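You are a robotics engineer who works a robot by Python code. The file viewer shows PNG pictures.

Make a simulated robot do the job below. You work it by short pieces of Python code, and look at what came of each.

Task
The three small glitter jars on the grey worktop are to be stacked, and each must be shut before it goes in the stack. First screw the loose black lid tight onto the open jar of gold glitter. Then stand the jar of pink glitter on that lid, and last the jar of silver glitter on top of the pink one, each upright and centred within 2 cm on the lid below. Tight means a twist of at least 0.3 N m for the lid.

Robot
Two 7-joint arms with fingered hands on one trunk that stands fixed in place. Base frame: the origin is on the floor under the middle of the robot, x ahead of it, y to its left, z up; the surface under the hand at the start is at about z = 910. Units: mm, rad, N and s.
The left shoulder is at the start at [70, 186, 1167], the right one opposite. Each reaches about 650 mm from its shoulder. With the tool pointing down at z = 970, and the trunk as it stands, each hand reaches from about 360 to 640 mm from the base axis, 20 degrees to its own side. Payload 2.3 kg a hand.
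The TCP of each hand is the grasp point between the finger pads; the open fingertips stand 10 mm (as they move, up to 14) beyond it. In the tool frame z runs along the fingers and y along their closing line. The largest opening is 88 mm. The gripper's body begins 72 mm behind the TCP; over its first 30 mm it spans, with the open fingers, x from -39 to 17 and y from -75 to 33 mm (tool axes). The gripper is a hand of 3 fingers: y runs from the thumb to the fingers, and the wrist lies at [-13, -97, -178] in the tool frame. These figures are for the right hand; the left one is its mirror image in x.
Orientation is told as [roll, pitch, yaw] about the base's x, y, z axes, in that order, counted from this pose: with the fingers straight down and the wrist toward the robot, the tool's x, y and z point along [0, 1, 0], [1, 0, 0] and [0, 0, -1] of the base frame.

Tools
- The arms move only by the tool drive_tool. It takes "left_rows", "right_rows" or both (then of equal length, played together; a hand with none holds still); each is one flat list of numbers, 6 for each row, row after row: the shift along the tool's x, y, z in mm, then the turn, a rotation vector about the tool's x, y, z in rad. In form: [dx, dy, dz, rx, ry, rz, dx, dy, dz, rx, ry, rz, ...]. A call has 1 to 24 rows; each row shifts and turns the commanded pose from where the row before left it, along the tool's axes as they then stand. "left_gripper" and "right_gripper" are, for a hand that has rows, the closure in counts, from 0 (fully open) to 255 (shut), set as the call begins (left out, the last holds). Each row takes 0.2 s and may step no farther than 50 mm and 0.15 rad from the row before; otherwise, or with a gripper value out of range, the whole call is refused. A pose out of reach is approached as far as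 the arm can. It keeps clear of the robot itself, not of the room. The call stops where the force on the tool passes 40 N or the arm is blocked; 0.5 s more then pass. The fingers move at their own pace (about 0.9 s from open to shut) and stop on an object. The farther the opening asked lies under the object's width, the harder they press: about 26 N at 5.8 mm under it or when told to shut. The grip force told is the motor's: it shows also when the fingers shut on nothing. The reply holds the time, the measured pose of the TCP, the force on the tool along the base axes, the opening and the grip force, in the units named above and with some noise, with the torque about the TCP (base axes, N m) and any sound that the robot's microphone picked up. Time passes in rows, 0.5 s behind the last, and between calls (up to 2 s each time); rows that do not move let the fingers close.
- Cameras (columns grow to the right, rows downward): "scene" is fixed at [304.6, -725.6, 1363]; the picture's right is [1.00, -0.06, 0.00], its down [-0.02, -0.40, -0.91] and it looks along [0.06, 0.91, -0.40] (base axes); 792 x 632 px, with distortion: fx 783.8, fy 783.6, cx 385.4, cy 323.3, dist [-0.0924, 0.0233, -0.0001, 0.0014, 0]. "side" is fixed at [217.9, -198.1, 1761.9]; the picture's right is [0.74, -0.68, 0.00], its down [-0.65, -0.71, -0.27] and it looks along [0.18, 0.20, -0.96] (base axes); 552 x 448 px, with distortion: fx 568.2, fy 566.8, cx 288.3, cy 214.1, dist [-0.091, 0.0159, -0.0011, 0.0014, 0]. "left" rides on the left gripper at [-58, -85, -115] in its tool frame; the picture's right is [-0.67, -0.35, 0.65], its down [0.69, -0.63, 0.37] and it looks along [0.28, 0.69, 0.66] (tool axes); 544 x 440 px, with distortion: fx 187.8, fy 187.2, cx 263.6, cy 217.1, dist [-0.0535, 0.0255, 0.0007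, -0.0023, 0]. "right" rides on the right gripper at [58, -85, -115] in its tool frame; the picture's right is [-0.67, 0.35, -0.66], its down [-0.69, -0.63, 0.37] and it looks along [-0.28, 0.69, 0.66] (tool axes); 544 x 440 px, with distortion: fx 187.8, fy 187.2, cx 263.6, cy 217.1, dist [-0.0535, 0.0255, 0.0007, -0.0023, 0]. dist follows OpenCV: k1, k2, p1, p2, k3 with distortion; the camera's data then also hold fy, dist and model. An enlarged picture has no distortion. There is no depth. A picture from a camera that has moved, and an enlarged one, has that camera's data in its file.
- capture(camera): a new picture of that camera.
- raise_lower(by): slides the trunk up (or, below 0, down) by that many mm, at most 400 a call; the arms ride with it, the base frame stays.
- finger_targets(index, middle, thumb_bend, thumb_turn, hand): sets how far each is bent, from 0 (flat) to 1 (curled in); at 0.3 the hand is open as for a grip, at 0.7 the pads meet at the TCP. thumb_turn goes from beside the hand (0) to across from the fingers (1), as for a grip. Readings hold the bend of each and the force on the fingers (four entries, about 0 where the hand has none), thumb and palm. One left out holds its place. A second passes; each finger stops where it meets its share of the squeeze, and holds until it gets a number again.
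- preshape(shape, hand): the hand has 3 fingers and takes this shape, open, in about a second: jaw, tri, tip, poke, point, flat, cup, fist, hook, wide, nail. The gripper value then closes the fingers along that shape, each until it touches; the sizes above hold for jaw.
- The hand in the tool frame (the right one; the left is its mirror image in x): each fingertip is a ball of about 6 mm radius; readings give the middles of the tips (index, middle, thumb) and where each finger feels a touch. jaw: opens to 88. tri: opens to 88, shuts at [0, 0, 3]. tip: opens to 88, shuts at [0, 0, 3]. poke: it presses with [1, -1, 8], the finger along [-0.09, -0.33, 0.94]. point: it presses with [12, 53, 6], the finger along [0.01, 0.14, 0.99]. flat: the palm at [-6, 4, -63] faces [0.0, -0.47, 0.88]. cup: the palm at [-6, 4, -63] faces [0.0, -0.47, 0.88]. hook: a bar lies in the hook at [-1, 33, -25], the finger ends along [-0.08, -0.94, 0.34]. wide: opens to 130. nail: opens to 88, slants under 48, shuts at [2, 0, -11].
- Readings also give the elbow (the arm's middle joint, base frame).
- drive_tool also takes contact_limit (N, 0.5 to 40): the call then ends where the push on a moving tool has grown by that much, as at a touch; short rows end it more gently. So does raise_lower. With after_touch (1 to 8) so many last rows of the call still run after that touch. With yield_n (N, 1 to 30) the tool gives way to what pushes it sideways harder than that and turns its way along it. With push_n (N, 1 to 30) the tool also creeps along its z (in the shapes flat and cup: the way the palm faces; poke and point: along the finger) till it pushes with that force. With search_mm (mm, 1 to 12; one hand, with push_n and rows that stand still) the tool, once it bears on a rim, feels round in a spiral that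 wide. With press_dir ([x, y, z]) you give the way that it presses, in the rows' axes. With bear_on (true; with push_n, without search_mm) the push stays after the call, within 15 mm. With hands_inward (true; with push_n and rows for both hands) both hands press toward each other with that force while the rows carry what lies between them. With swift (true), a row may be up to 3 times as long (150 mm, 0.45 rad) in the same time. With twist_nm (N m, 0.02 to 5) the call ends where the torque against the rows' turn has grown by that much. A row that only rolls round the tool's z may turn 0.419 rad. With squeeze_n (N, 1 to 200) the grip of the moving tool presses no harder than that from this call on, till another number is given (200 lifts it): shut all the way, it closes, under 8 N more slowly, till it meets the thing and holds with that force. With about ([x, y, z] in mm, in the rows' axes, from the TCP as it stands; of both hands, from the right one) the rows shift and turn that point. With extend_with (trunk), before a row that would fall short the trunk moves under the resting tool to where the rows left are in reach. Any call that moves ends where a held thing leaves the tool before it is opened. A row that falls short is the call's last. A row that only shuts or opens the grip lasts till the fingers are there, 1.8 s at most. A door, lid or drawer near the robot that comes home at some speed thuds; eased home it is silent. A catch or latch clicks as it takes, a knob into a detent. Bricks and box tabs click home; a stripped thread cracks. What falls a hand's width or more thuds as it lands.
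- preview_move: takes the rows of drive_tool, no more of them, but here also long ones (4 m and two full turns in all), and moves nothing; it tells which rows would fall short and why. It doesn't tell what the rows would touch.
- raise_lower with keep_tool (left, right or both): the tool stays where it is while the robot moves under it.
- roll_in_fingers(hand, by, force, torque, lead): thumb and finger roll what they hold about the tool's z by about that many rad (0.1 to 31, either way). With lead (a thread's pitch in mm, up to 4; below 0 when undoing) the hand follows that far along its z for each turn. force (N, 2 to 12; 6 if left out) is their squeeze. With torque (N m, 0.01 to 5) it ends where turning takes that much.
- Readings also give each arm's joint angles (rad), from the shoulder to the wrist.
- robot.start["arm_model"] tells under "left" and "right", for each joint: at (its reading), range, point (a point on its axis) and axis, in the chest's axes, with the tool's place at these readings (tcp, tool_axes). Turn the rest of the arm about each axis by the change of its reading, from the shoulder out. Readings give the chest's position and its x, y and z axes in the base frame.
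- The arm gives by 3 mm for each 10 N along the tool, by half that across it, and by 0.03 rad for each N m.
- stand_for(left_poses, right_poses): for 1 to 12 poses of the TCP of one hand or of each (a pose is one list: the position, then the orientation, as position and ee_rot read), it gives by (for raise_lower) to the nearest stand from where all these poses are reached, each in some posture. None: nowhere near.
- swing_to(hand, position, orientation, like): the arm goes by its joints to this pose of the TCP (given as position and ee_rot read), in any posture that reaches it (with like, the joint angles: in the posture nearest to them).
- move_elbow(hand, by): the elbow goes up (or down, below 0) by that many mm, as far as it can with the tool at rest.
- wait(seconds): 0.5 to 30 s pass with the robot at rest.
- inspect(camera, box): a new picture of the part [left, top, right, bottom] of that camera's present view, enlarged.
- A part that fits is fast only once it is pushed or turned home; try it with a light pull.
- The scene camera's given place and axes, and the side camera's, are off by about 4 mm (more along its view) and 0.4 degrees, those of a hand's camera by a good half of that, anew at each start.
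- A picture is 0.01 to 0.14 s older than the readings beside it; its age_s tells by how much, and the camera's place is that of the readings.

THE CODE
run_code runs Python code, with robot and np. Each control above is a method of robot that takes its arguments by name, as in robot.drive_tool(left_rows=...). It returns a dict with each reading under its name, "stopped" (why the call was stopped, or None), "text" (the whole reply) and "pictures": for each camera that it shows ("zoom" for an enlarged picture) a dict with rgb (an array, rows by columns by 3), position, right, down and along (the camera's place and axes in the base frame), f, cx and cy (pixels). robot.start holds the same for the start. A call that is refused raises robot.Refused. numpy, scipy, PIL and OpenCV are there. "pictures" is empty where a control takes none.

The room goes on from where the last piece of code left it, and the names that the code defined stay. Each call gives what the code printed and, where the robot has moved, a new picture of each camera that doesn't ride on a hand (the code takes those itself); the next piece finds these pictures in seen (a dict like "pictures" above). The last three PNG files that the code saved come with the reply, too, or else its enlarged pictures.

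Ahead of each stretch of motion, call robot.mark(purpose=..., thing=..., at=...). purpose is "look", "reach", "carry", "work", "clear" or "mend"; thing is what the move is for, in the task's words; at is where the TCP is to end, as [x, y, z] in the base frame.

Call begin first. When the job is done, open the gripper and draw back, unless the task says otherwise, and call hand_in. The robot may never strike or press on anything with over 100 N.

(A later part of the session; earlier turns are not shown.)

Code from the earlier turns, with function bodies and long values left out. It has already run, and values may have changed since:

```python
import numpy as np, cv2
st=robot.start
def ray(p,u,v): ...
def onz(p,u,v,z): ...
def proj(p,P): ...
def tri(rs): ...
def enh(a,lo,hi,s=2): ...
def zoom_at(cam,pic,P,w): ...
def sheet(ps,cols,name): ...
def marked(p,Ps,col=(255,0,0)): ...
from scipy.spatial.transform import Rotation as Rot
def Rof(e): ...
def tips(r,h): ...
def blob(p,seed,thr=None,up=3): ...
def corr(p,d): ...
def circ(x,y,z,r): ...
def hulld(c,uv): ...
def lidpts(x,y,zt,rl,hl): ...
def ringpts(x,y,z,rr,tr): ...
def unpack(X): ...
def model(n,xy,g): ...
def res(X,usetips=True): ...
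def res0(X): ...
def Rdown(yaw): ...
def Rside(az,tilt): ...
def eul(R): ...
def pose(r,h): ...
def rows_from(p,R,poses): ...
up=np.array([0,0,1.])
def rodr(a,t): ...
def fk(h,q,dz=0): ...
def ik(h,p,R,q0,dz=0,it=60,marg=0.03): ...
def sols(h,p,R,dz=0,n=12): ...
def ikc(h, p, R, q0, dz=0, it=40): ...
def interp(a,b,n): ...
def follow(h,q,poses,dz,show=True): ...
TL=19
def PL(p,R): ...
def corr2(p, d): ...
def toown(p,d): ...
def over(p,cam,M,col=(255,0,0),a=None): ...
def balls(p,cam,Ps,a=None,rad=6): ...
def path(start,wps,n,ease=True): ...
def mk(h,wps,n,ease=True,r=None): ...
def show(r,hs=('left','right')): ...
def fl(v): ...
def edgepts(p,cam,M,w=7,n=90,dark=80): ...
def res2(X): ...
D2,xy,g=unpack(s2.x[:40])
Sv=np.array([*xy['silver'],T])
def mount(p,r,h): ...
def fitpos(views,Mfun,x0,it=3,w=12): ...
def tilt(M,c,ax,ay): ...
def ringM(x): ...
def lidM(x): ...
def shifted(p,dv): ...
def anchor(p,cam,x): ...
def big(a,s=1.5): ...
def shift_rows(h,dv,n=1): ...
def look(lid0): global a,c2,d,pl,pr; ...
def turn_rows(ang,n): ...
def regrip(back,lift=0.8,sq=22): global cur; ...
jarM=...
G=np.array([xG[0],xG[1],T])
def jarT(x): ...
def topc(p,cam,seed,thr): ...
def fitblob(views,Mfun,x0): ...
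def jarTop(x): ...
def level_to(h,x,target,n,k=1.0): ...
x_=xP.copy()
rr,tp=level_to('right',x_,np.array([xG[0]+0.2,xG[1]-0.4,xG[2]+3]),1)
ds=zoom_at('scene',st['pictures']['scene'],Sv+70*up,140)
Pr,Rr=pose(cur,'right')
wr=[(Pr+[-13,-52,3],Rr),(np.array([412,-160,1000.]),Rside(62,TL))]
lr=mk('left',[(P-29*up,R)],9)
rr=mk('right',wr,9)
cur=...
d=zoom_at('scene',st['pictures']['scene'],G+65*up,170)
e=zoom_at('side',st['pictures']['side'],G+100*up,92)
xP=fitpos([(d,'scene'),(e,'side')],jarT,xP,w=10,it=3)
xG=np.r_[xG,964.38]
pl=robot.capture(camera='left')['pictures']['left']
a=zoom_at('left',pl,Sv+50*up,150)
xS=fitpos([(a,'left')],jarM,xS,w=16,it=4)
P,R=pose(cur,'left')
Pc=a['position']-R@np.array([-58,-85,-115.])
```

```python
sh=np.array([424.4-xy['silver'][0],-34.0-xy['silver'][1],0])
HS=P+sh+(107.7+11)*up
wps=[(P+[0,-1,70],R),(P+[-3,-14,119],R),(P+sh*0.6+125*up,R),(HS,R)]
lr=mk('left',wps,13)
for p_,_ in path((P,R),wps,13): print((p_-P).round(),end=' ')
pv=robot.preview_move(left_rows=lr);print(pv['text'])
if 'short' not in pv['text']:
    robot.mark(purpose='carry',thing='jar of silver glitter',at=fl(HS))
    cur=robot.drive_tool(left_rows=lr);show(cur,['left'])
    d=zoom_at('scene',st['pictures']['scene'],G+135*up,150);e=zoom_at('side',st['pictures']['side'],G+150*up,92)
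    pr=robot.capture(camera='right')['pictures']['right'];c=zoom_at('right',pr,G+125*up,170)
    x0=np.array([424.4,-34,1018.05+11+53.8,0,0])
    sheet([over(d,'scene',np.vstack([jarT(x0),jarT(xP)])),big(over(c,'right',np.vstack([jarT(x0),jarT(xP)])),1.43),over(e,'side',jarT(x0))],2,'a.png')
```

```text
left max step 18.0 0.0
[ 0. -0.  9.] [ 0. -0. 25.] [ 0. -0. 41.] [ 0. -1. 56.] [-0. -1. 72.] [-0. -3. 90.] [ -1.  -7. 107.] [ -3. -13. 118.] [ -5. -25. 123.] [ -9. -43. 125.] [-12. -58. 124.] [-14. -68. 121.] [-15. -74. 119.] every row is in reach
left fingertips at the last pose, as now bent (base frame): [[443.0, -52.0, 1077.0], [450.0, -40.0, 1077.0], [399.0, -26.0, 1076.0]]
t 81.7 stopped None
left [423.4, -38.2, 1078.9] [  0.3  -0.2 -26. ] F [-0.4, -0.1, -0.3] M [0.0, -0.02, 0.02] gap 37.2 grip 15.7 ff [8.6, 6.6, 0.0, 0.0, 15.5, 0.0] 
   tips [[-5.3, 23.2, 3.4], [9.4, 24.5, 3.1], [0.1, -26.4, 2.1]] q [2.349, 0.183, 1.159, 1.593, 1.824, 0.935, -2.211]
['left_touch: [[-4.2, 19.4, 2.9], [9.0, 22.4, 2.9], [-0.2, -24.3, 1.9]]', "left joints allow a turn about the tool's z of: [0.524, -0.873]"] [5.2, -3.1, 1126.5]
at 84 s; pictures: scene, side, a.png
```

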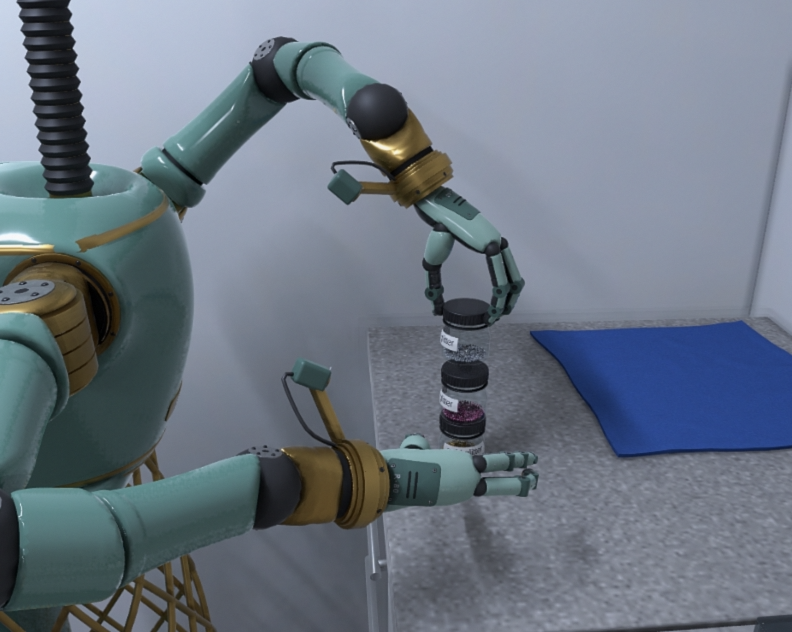

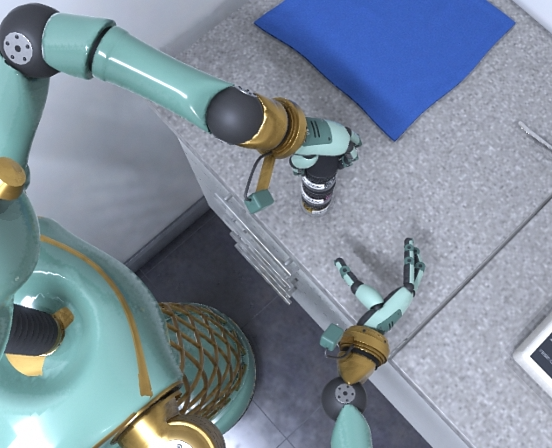

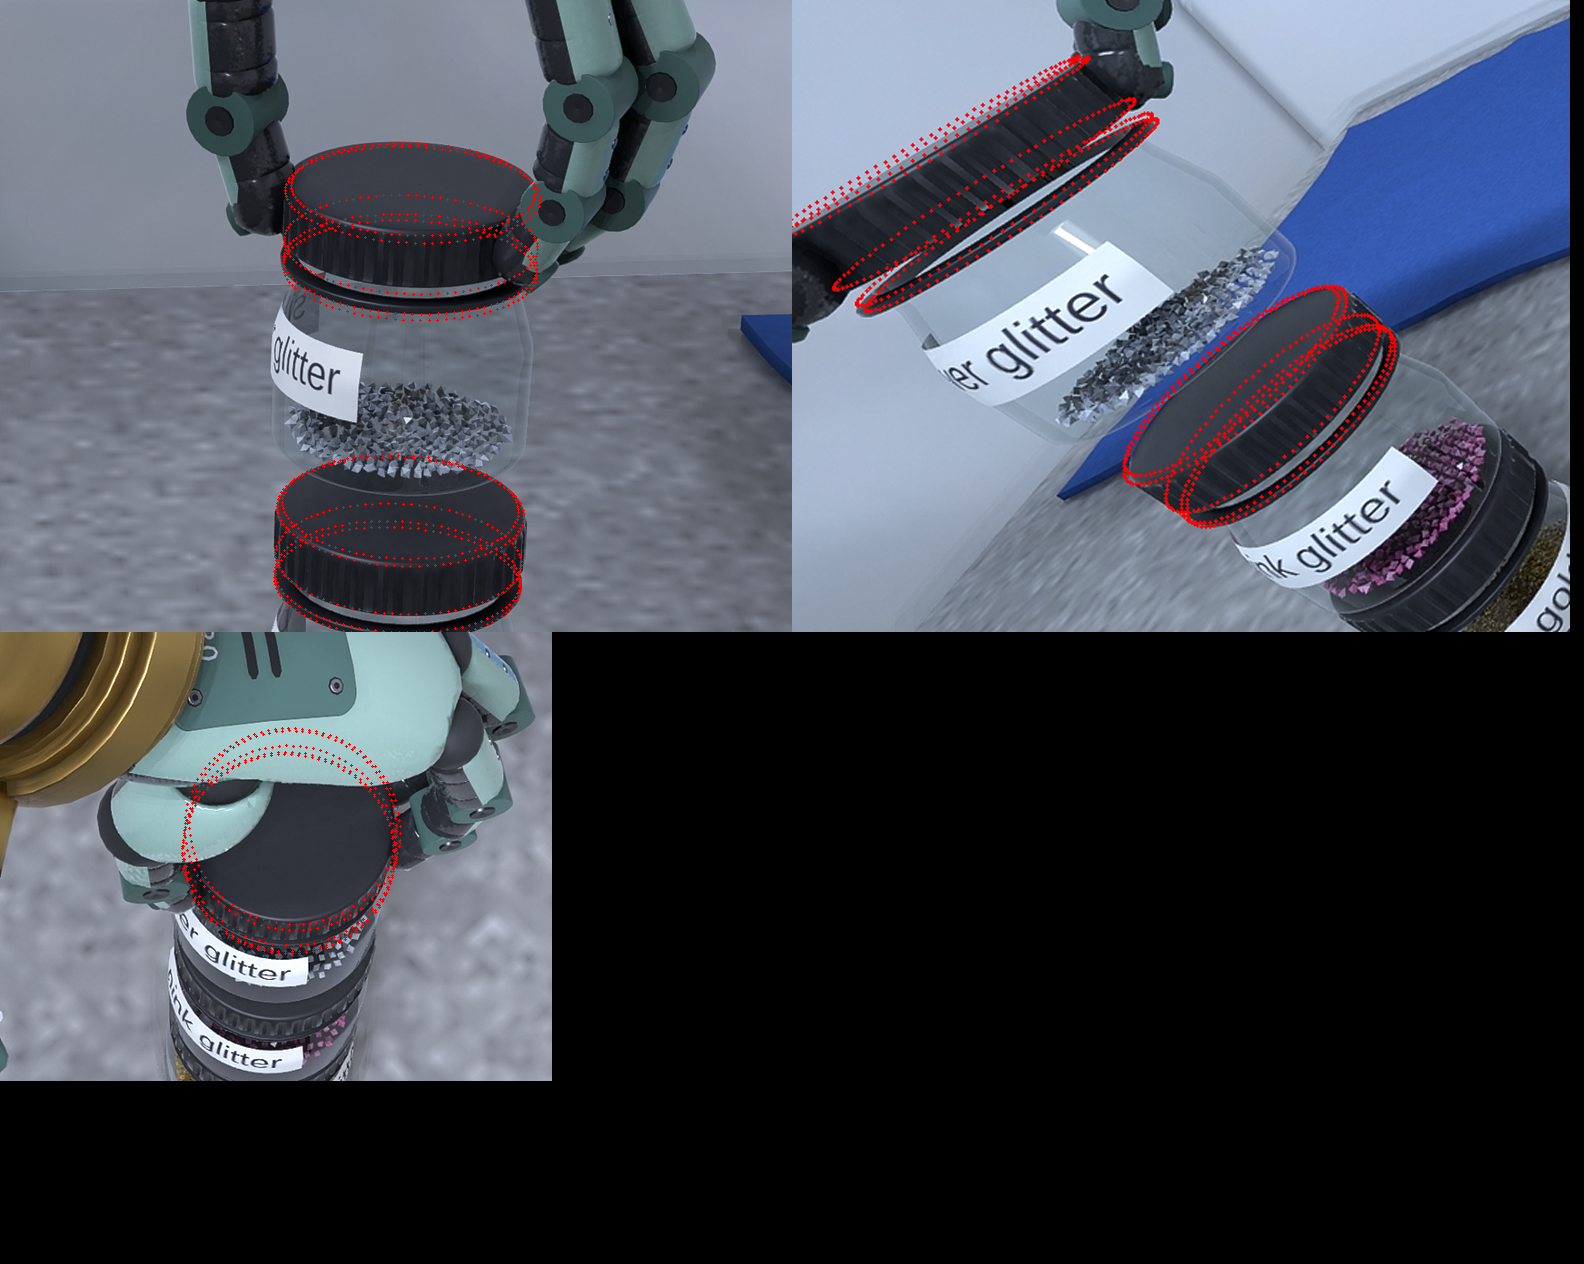

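```python
yp=fitpos([(c,'right')],jarM,xP[:3],w=8);c2=shifted(c,xP[:3]-yp);print(yp)
xS=fitpos([(d,'scene'),(c2,'right')],jarT,x0,w=10,it=4);print('silver',xS)
bot=xS[:3]-53.8*Rot.from_rotvec([xS[3]*.01,xS[4]*.01,0]).apply([0,0,1]);dv=np.array([424.4,-34.0])-bot[:2];print(bot,dv)
if np.abs(dv).max()<4 and np.abs(xS[3:]).max()<4:
    gap=bot[2]-xP[2]
    rows=shift_rows('left',[dv[0],dv[1],-(gap-4)],2)+shift_rows('left',[0,0,-9],6)
    robot.mark(purpose='carry',thing='jar of silver glitter',at=fl(np.array(cur['left_position'])+[dv[0],dv[1],-gap]))
    cur=robot.drive_tool(left_rows=rows,contact_limit=2.5);show(cur,['left'])
    d=zoom_at('scene',st['pictures']['scene'],G+115*up,170)
    c=zoom_at('right',robot.capture(camera='right')['pictures']['right'],G+125*up,170);c2=shifted(c,xP[:3]-yp)
    xS=fitpos([(d,'scene'),(c2,'right')],jarT,[424.4,-34,1071.9,0,0],w=10,it=4);print('silver',xS)
    sheet([over(d,'scene',np.vstack([jarT(xS),jarT(xP)])),big(c['rgb'],1.43)],2,'a.png')
```

```text
n [46] mad 0.01
[ 425.4   -33.24 1016.61]
n [70, 61] mad 0.08
silver [ 424.52  -32.28 1083.06   -2.29    2.04]
[ 423.42  -33.51 1029.29] [ 0.98 -0.49]
t 86.6 stopped stopped in row 8 (left hand): the force on the tool changed by as much as was asked; the commanded pose now lies on the row's line, as far along as the tool got
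left [422.9, -38.6, 1068.3] [  0.3  -0.2 -26. ] F [-0.1, -0.4, 1.3] M [0.01, -0.05, 0.01] gap 36.9 grip 16.0 ff [9.9, 6.2, 0.0, 0.1, 15.4, 0.0] 
   tips [[-4.1, 22.9, 3.1], [9.4, 24.5, 3.1], [-0.6, -27.0, 3.7]] q [2.332, 0.176, 1.138, 1.614, 1.791, 0.902, -2.176]
['left_touch: [[-3.3, 20.2, 3.5], [8.9, 21.4, 3.3], [-0.9, -23.4, 1.6]]', "left joints allow a turn about the tool's z of: [0.524, -0.873]", "stopped in row 8 (left hand): the force on the tool changed by as much as was asked; the commanded pose now lies on the row's line, as far along as the tool got"] [4.7, -3.0, 1126.5]
n [71, 44] mad 0.06
silver [ 425.34  -33.31 1071.63   -1.16    1.  ]
at 88 s; pictures: scene, side, a.png
```

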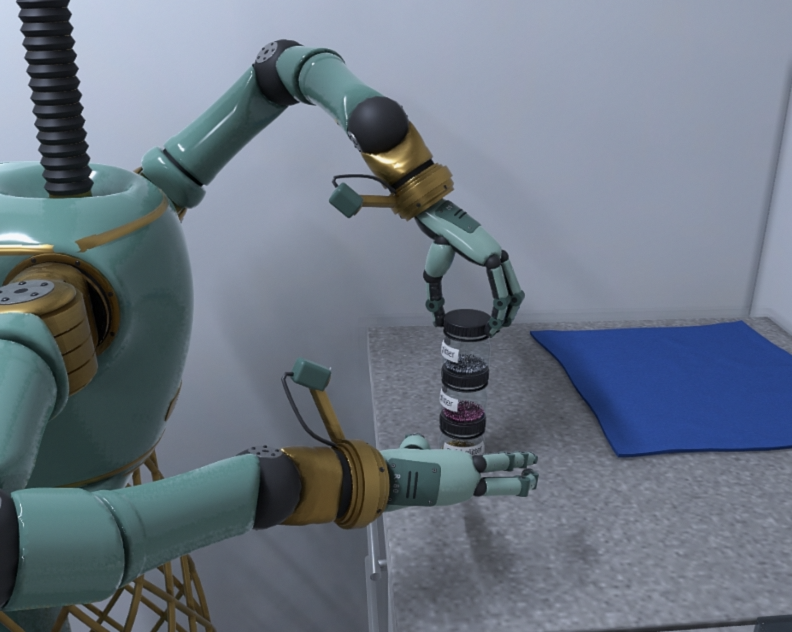

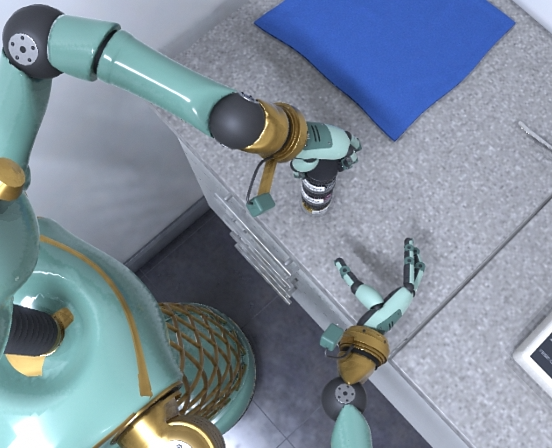

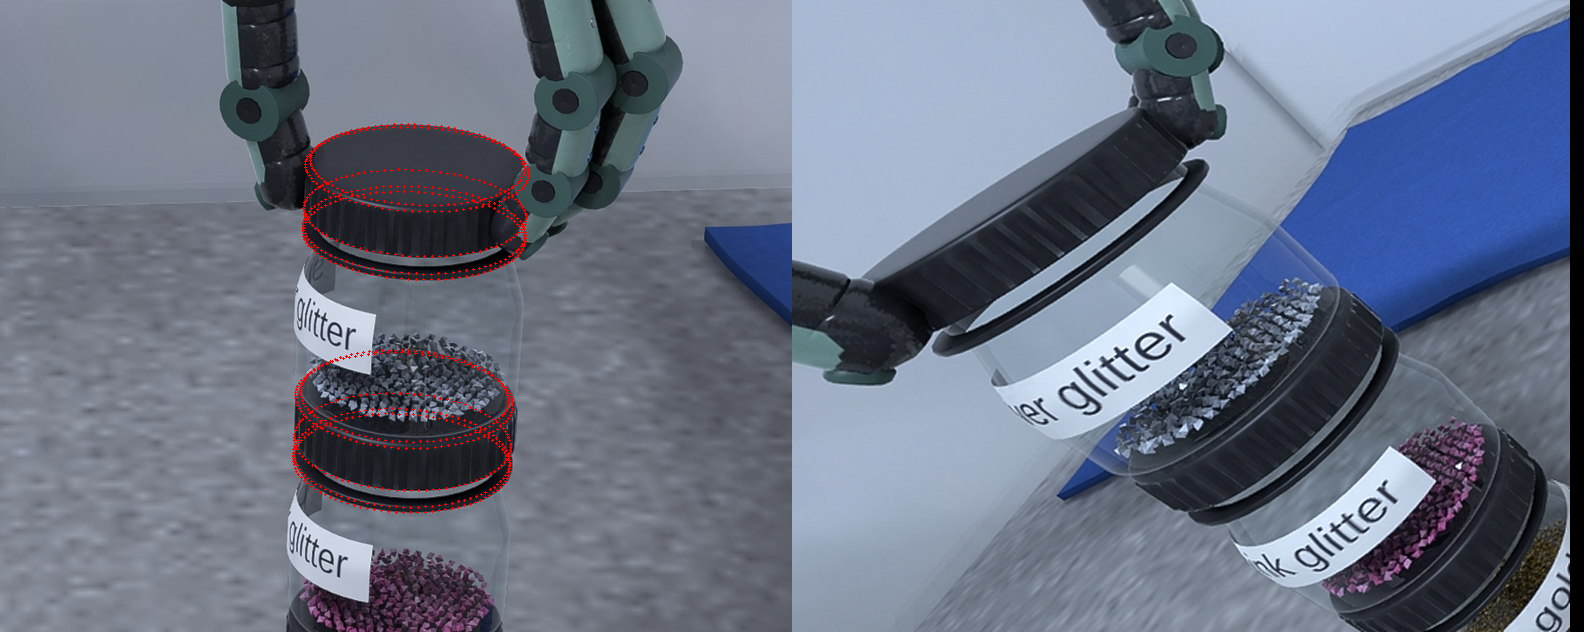

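```python
P,R=pose(cur,'left');E=np.array([395,70,1150.])
robot.mark(purpose='clear',thing='jar of silver glitter',at=fl(E))
cur=robot.drive_tool(left_rows=[0]*6,left_gripper=0);show(cur,['left'])
tp=np.array(cur['left_fingertips'])
lr=mk('left',[(P+38*up,R),(E,Rdown(-15))],8)
pv=robot.preview_move(left_rows=lr);print(pv['text'])
if np.abs(tp[:,1]).min()>38 and 'short' not in pv['text']:
    cur=robot.drive_tool(left_rows=lr);show(cur)
    d=zoom_at('scene',st['pictures']['scene'],G+90*up,230);e=zoom_at('side',st['pictures']['side'],G+110*up,92)
    c=zoom_at('right',robot.capture(camera='right')['pictures']['right'],G+90*up,230)
    xS=fitpos([(d,'scene'),(e,'side')],jarT,xS,w=8,it=3);print('silver',xS)
    xP2=fitpos([(d,'scene')],lambda x:jarM([*x,xP[2]]),xP[:2],w=6);print('pink',xP2)
    xG2=fitpos([(d,'scene')],lambda x:jarM([*x,xG[2]]),xG[:2],w=6);print('gold',xG2)
    sheet([d['rgb'],big(c['rgb'],1.43),over(e,'side',jarT(xS))],2,'a.png')
```

```text
t 94.2 stopped None
left [425.2, -37.3, 1067.5] [  0.3  -0.2 -26. ] F [0.6, 0.3, 0.3] M [0.02, 0.0, 0.0] gap 82.4 grip 0.0 ff [0.0, 0.0, 0.0, 0.1, 0.0, 0.1] 
   tips [[-5.1, 49.9, 2.5], [9.2, 48.3, 4.0], [-0.4, -50.3, 0.4]] q [2.334, 0.178, 1.138, 1.618, 1.789, 0.902, -2.175]
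["left joints allow a turn about the tool's z of: [0.524, -0.873]"] [5.1, -3.0, 1126.5]
left max step 31.2 0.053
every row is in reach
left fingertips at the last pose, as now bent (base frame): [[442.0, 52.0, 1147.0], [444.0, 66.0, 1145.0], [347.0, 83.0, 1148.0]]
t 96.9 stopped None
left [394.8, 70.3, 1148.0] [  0.    0.1 -15.2] F [0.3, 0.5, 0.1] M [0.03, -0.02, -0.02] gap 82.4 grip 0.1 ff [0.0, 0.1, 0.1, 0.0, 0.0, 0.1] 
   tips [[-5.1, 49.9, 2.5], [9.2, 48.3, 4.0], [-0.4, -50.3, 0.4]] q [2.574, 0.546, 1.194, 1.768, 1.925, 1.203, -2.248]
right [410.8, -161.6, 1000.2] [ 70.7  -0.5 -27.9] F [0.3, -0.5, 0.0] M [0.02, 0.0, -0.01] gap 80.3 grip 0.1 ff [0.1, 0.1, 0.0, 0.0, 0.1, 0.1] 
   tips [[4.9, 49.0, 1.8], [-9.0, 50.1, 2.6], [-0.6, -50.3, 1.4]] q [1.625, 1.508, 1.068, 2.389, -0.349, 0.506, -0.054]
["left joints allow a turn about the tool's z of: [0.524, -1.745]"] [4.0, -0.3, 1125.8]
n [89, 73] mad 0.07
silver [ 424.48  -32.99 1071.39   -0.29    0.44]
n [67] mad 0.08
pink [424.61 -33.63]
n [75] mad 0.09
gold [424.23 -34.18]
at 99 s; pictures: scene, side, a.png
```

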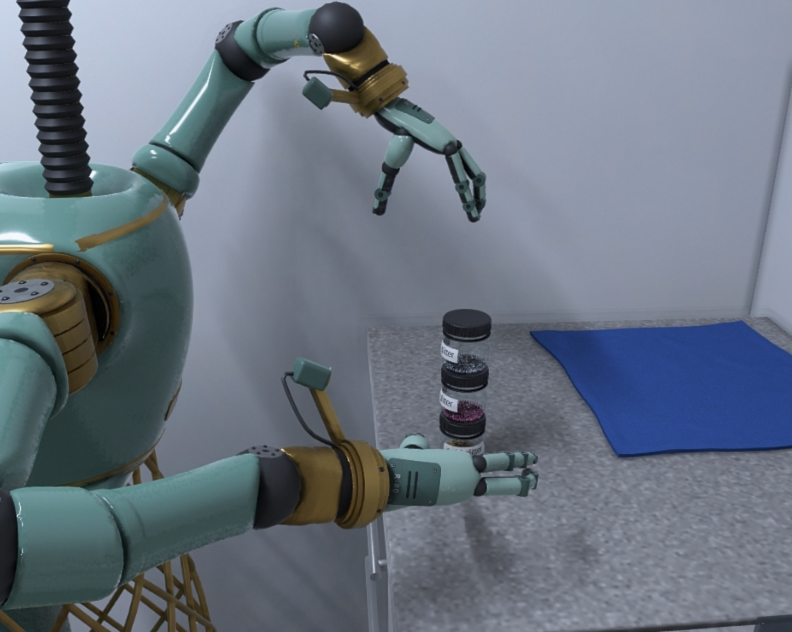

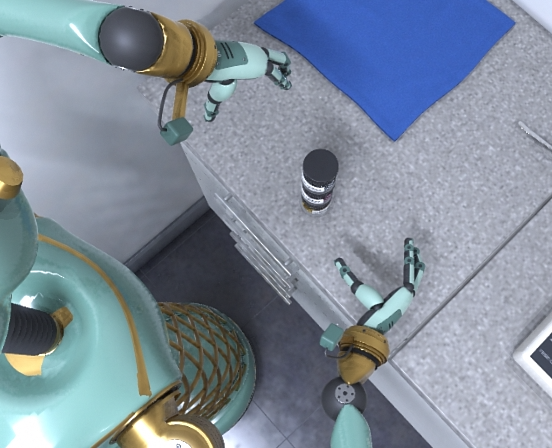

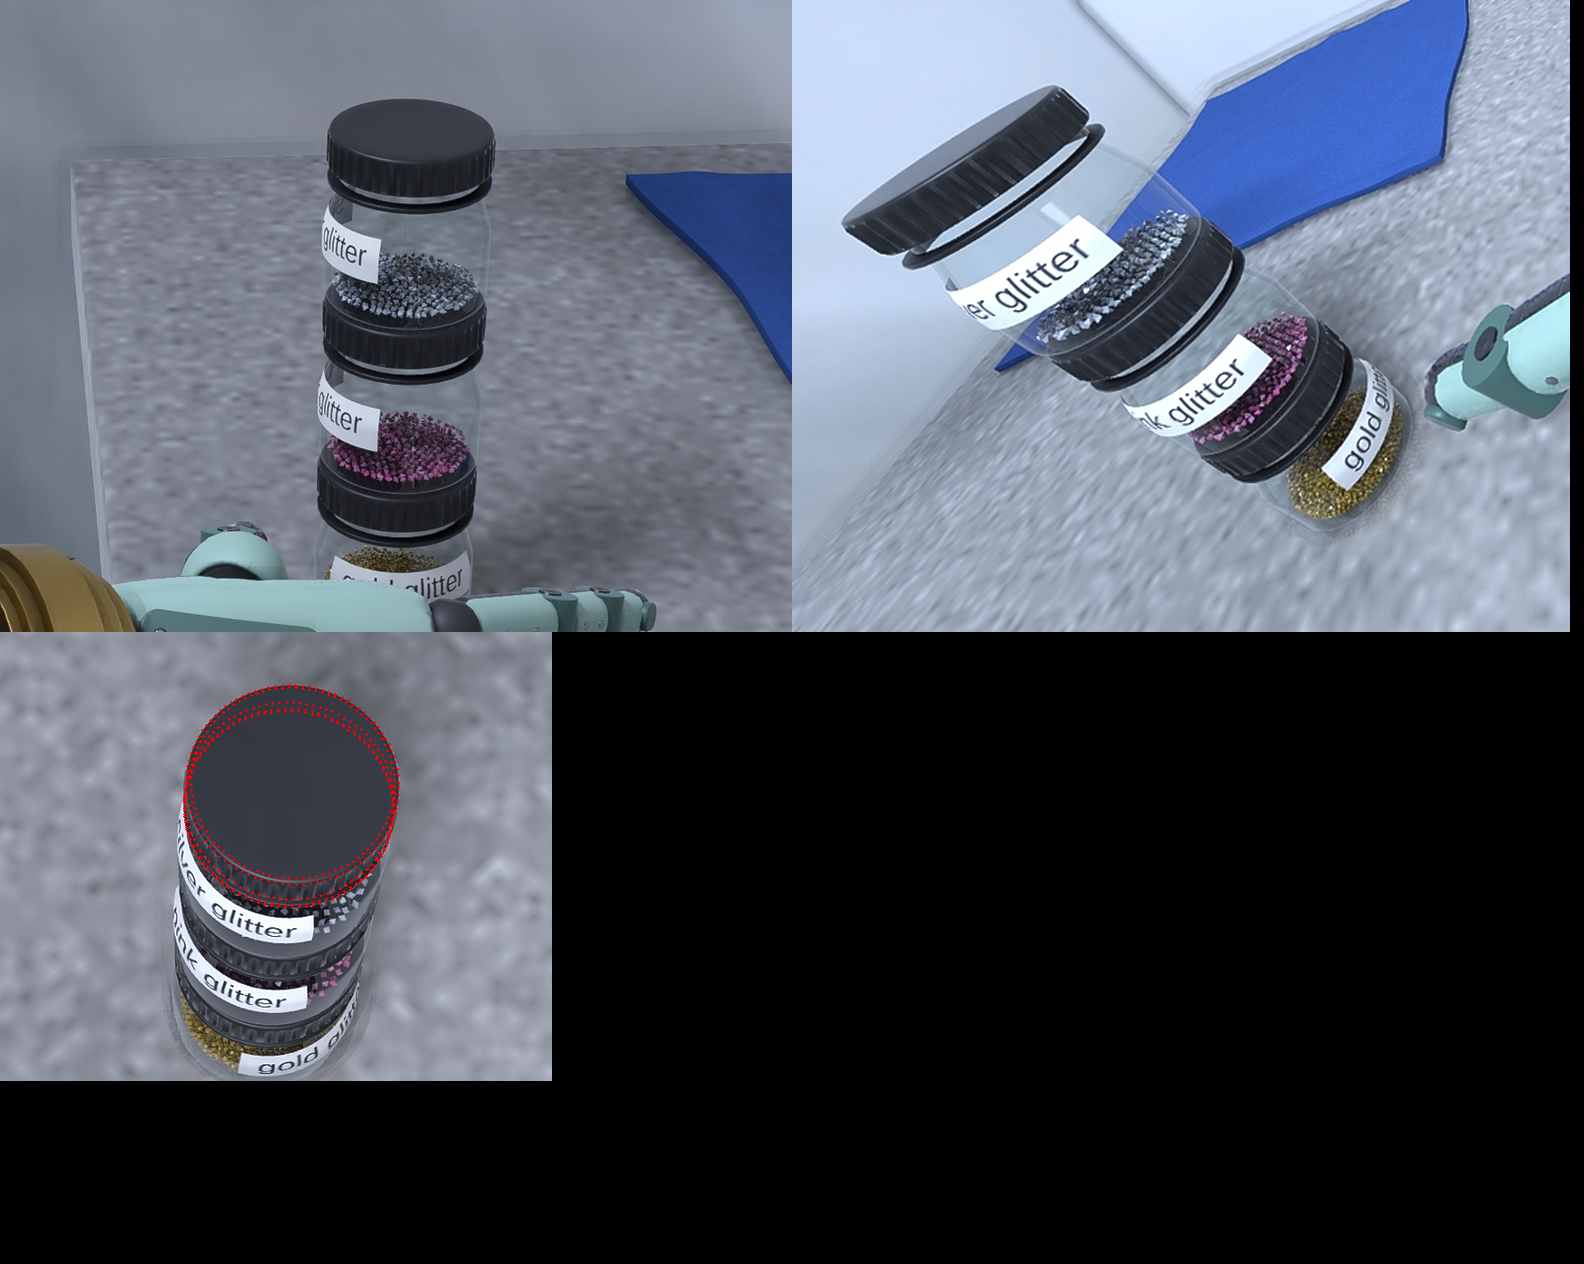

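Request:
hand_in()

```text
Handed in.
```

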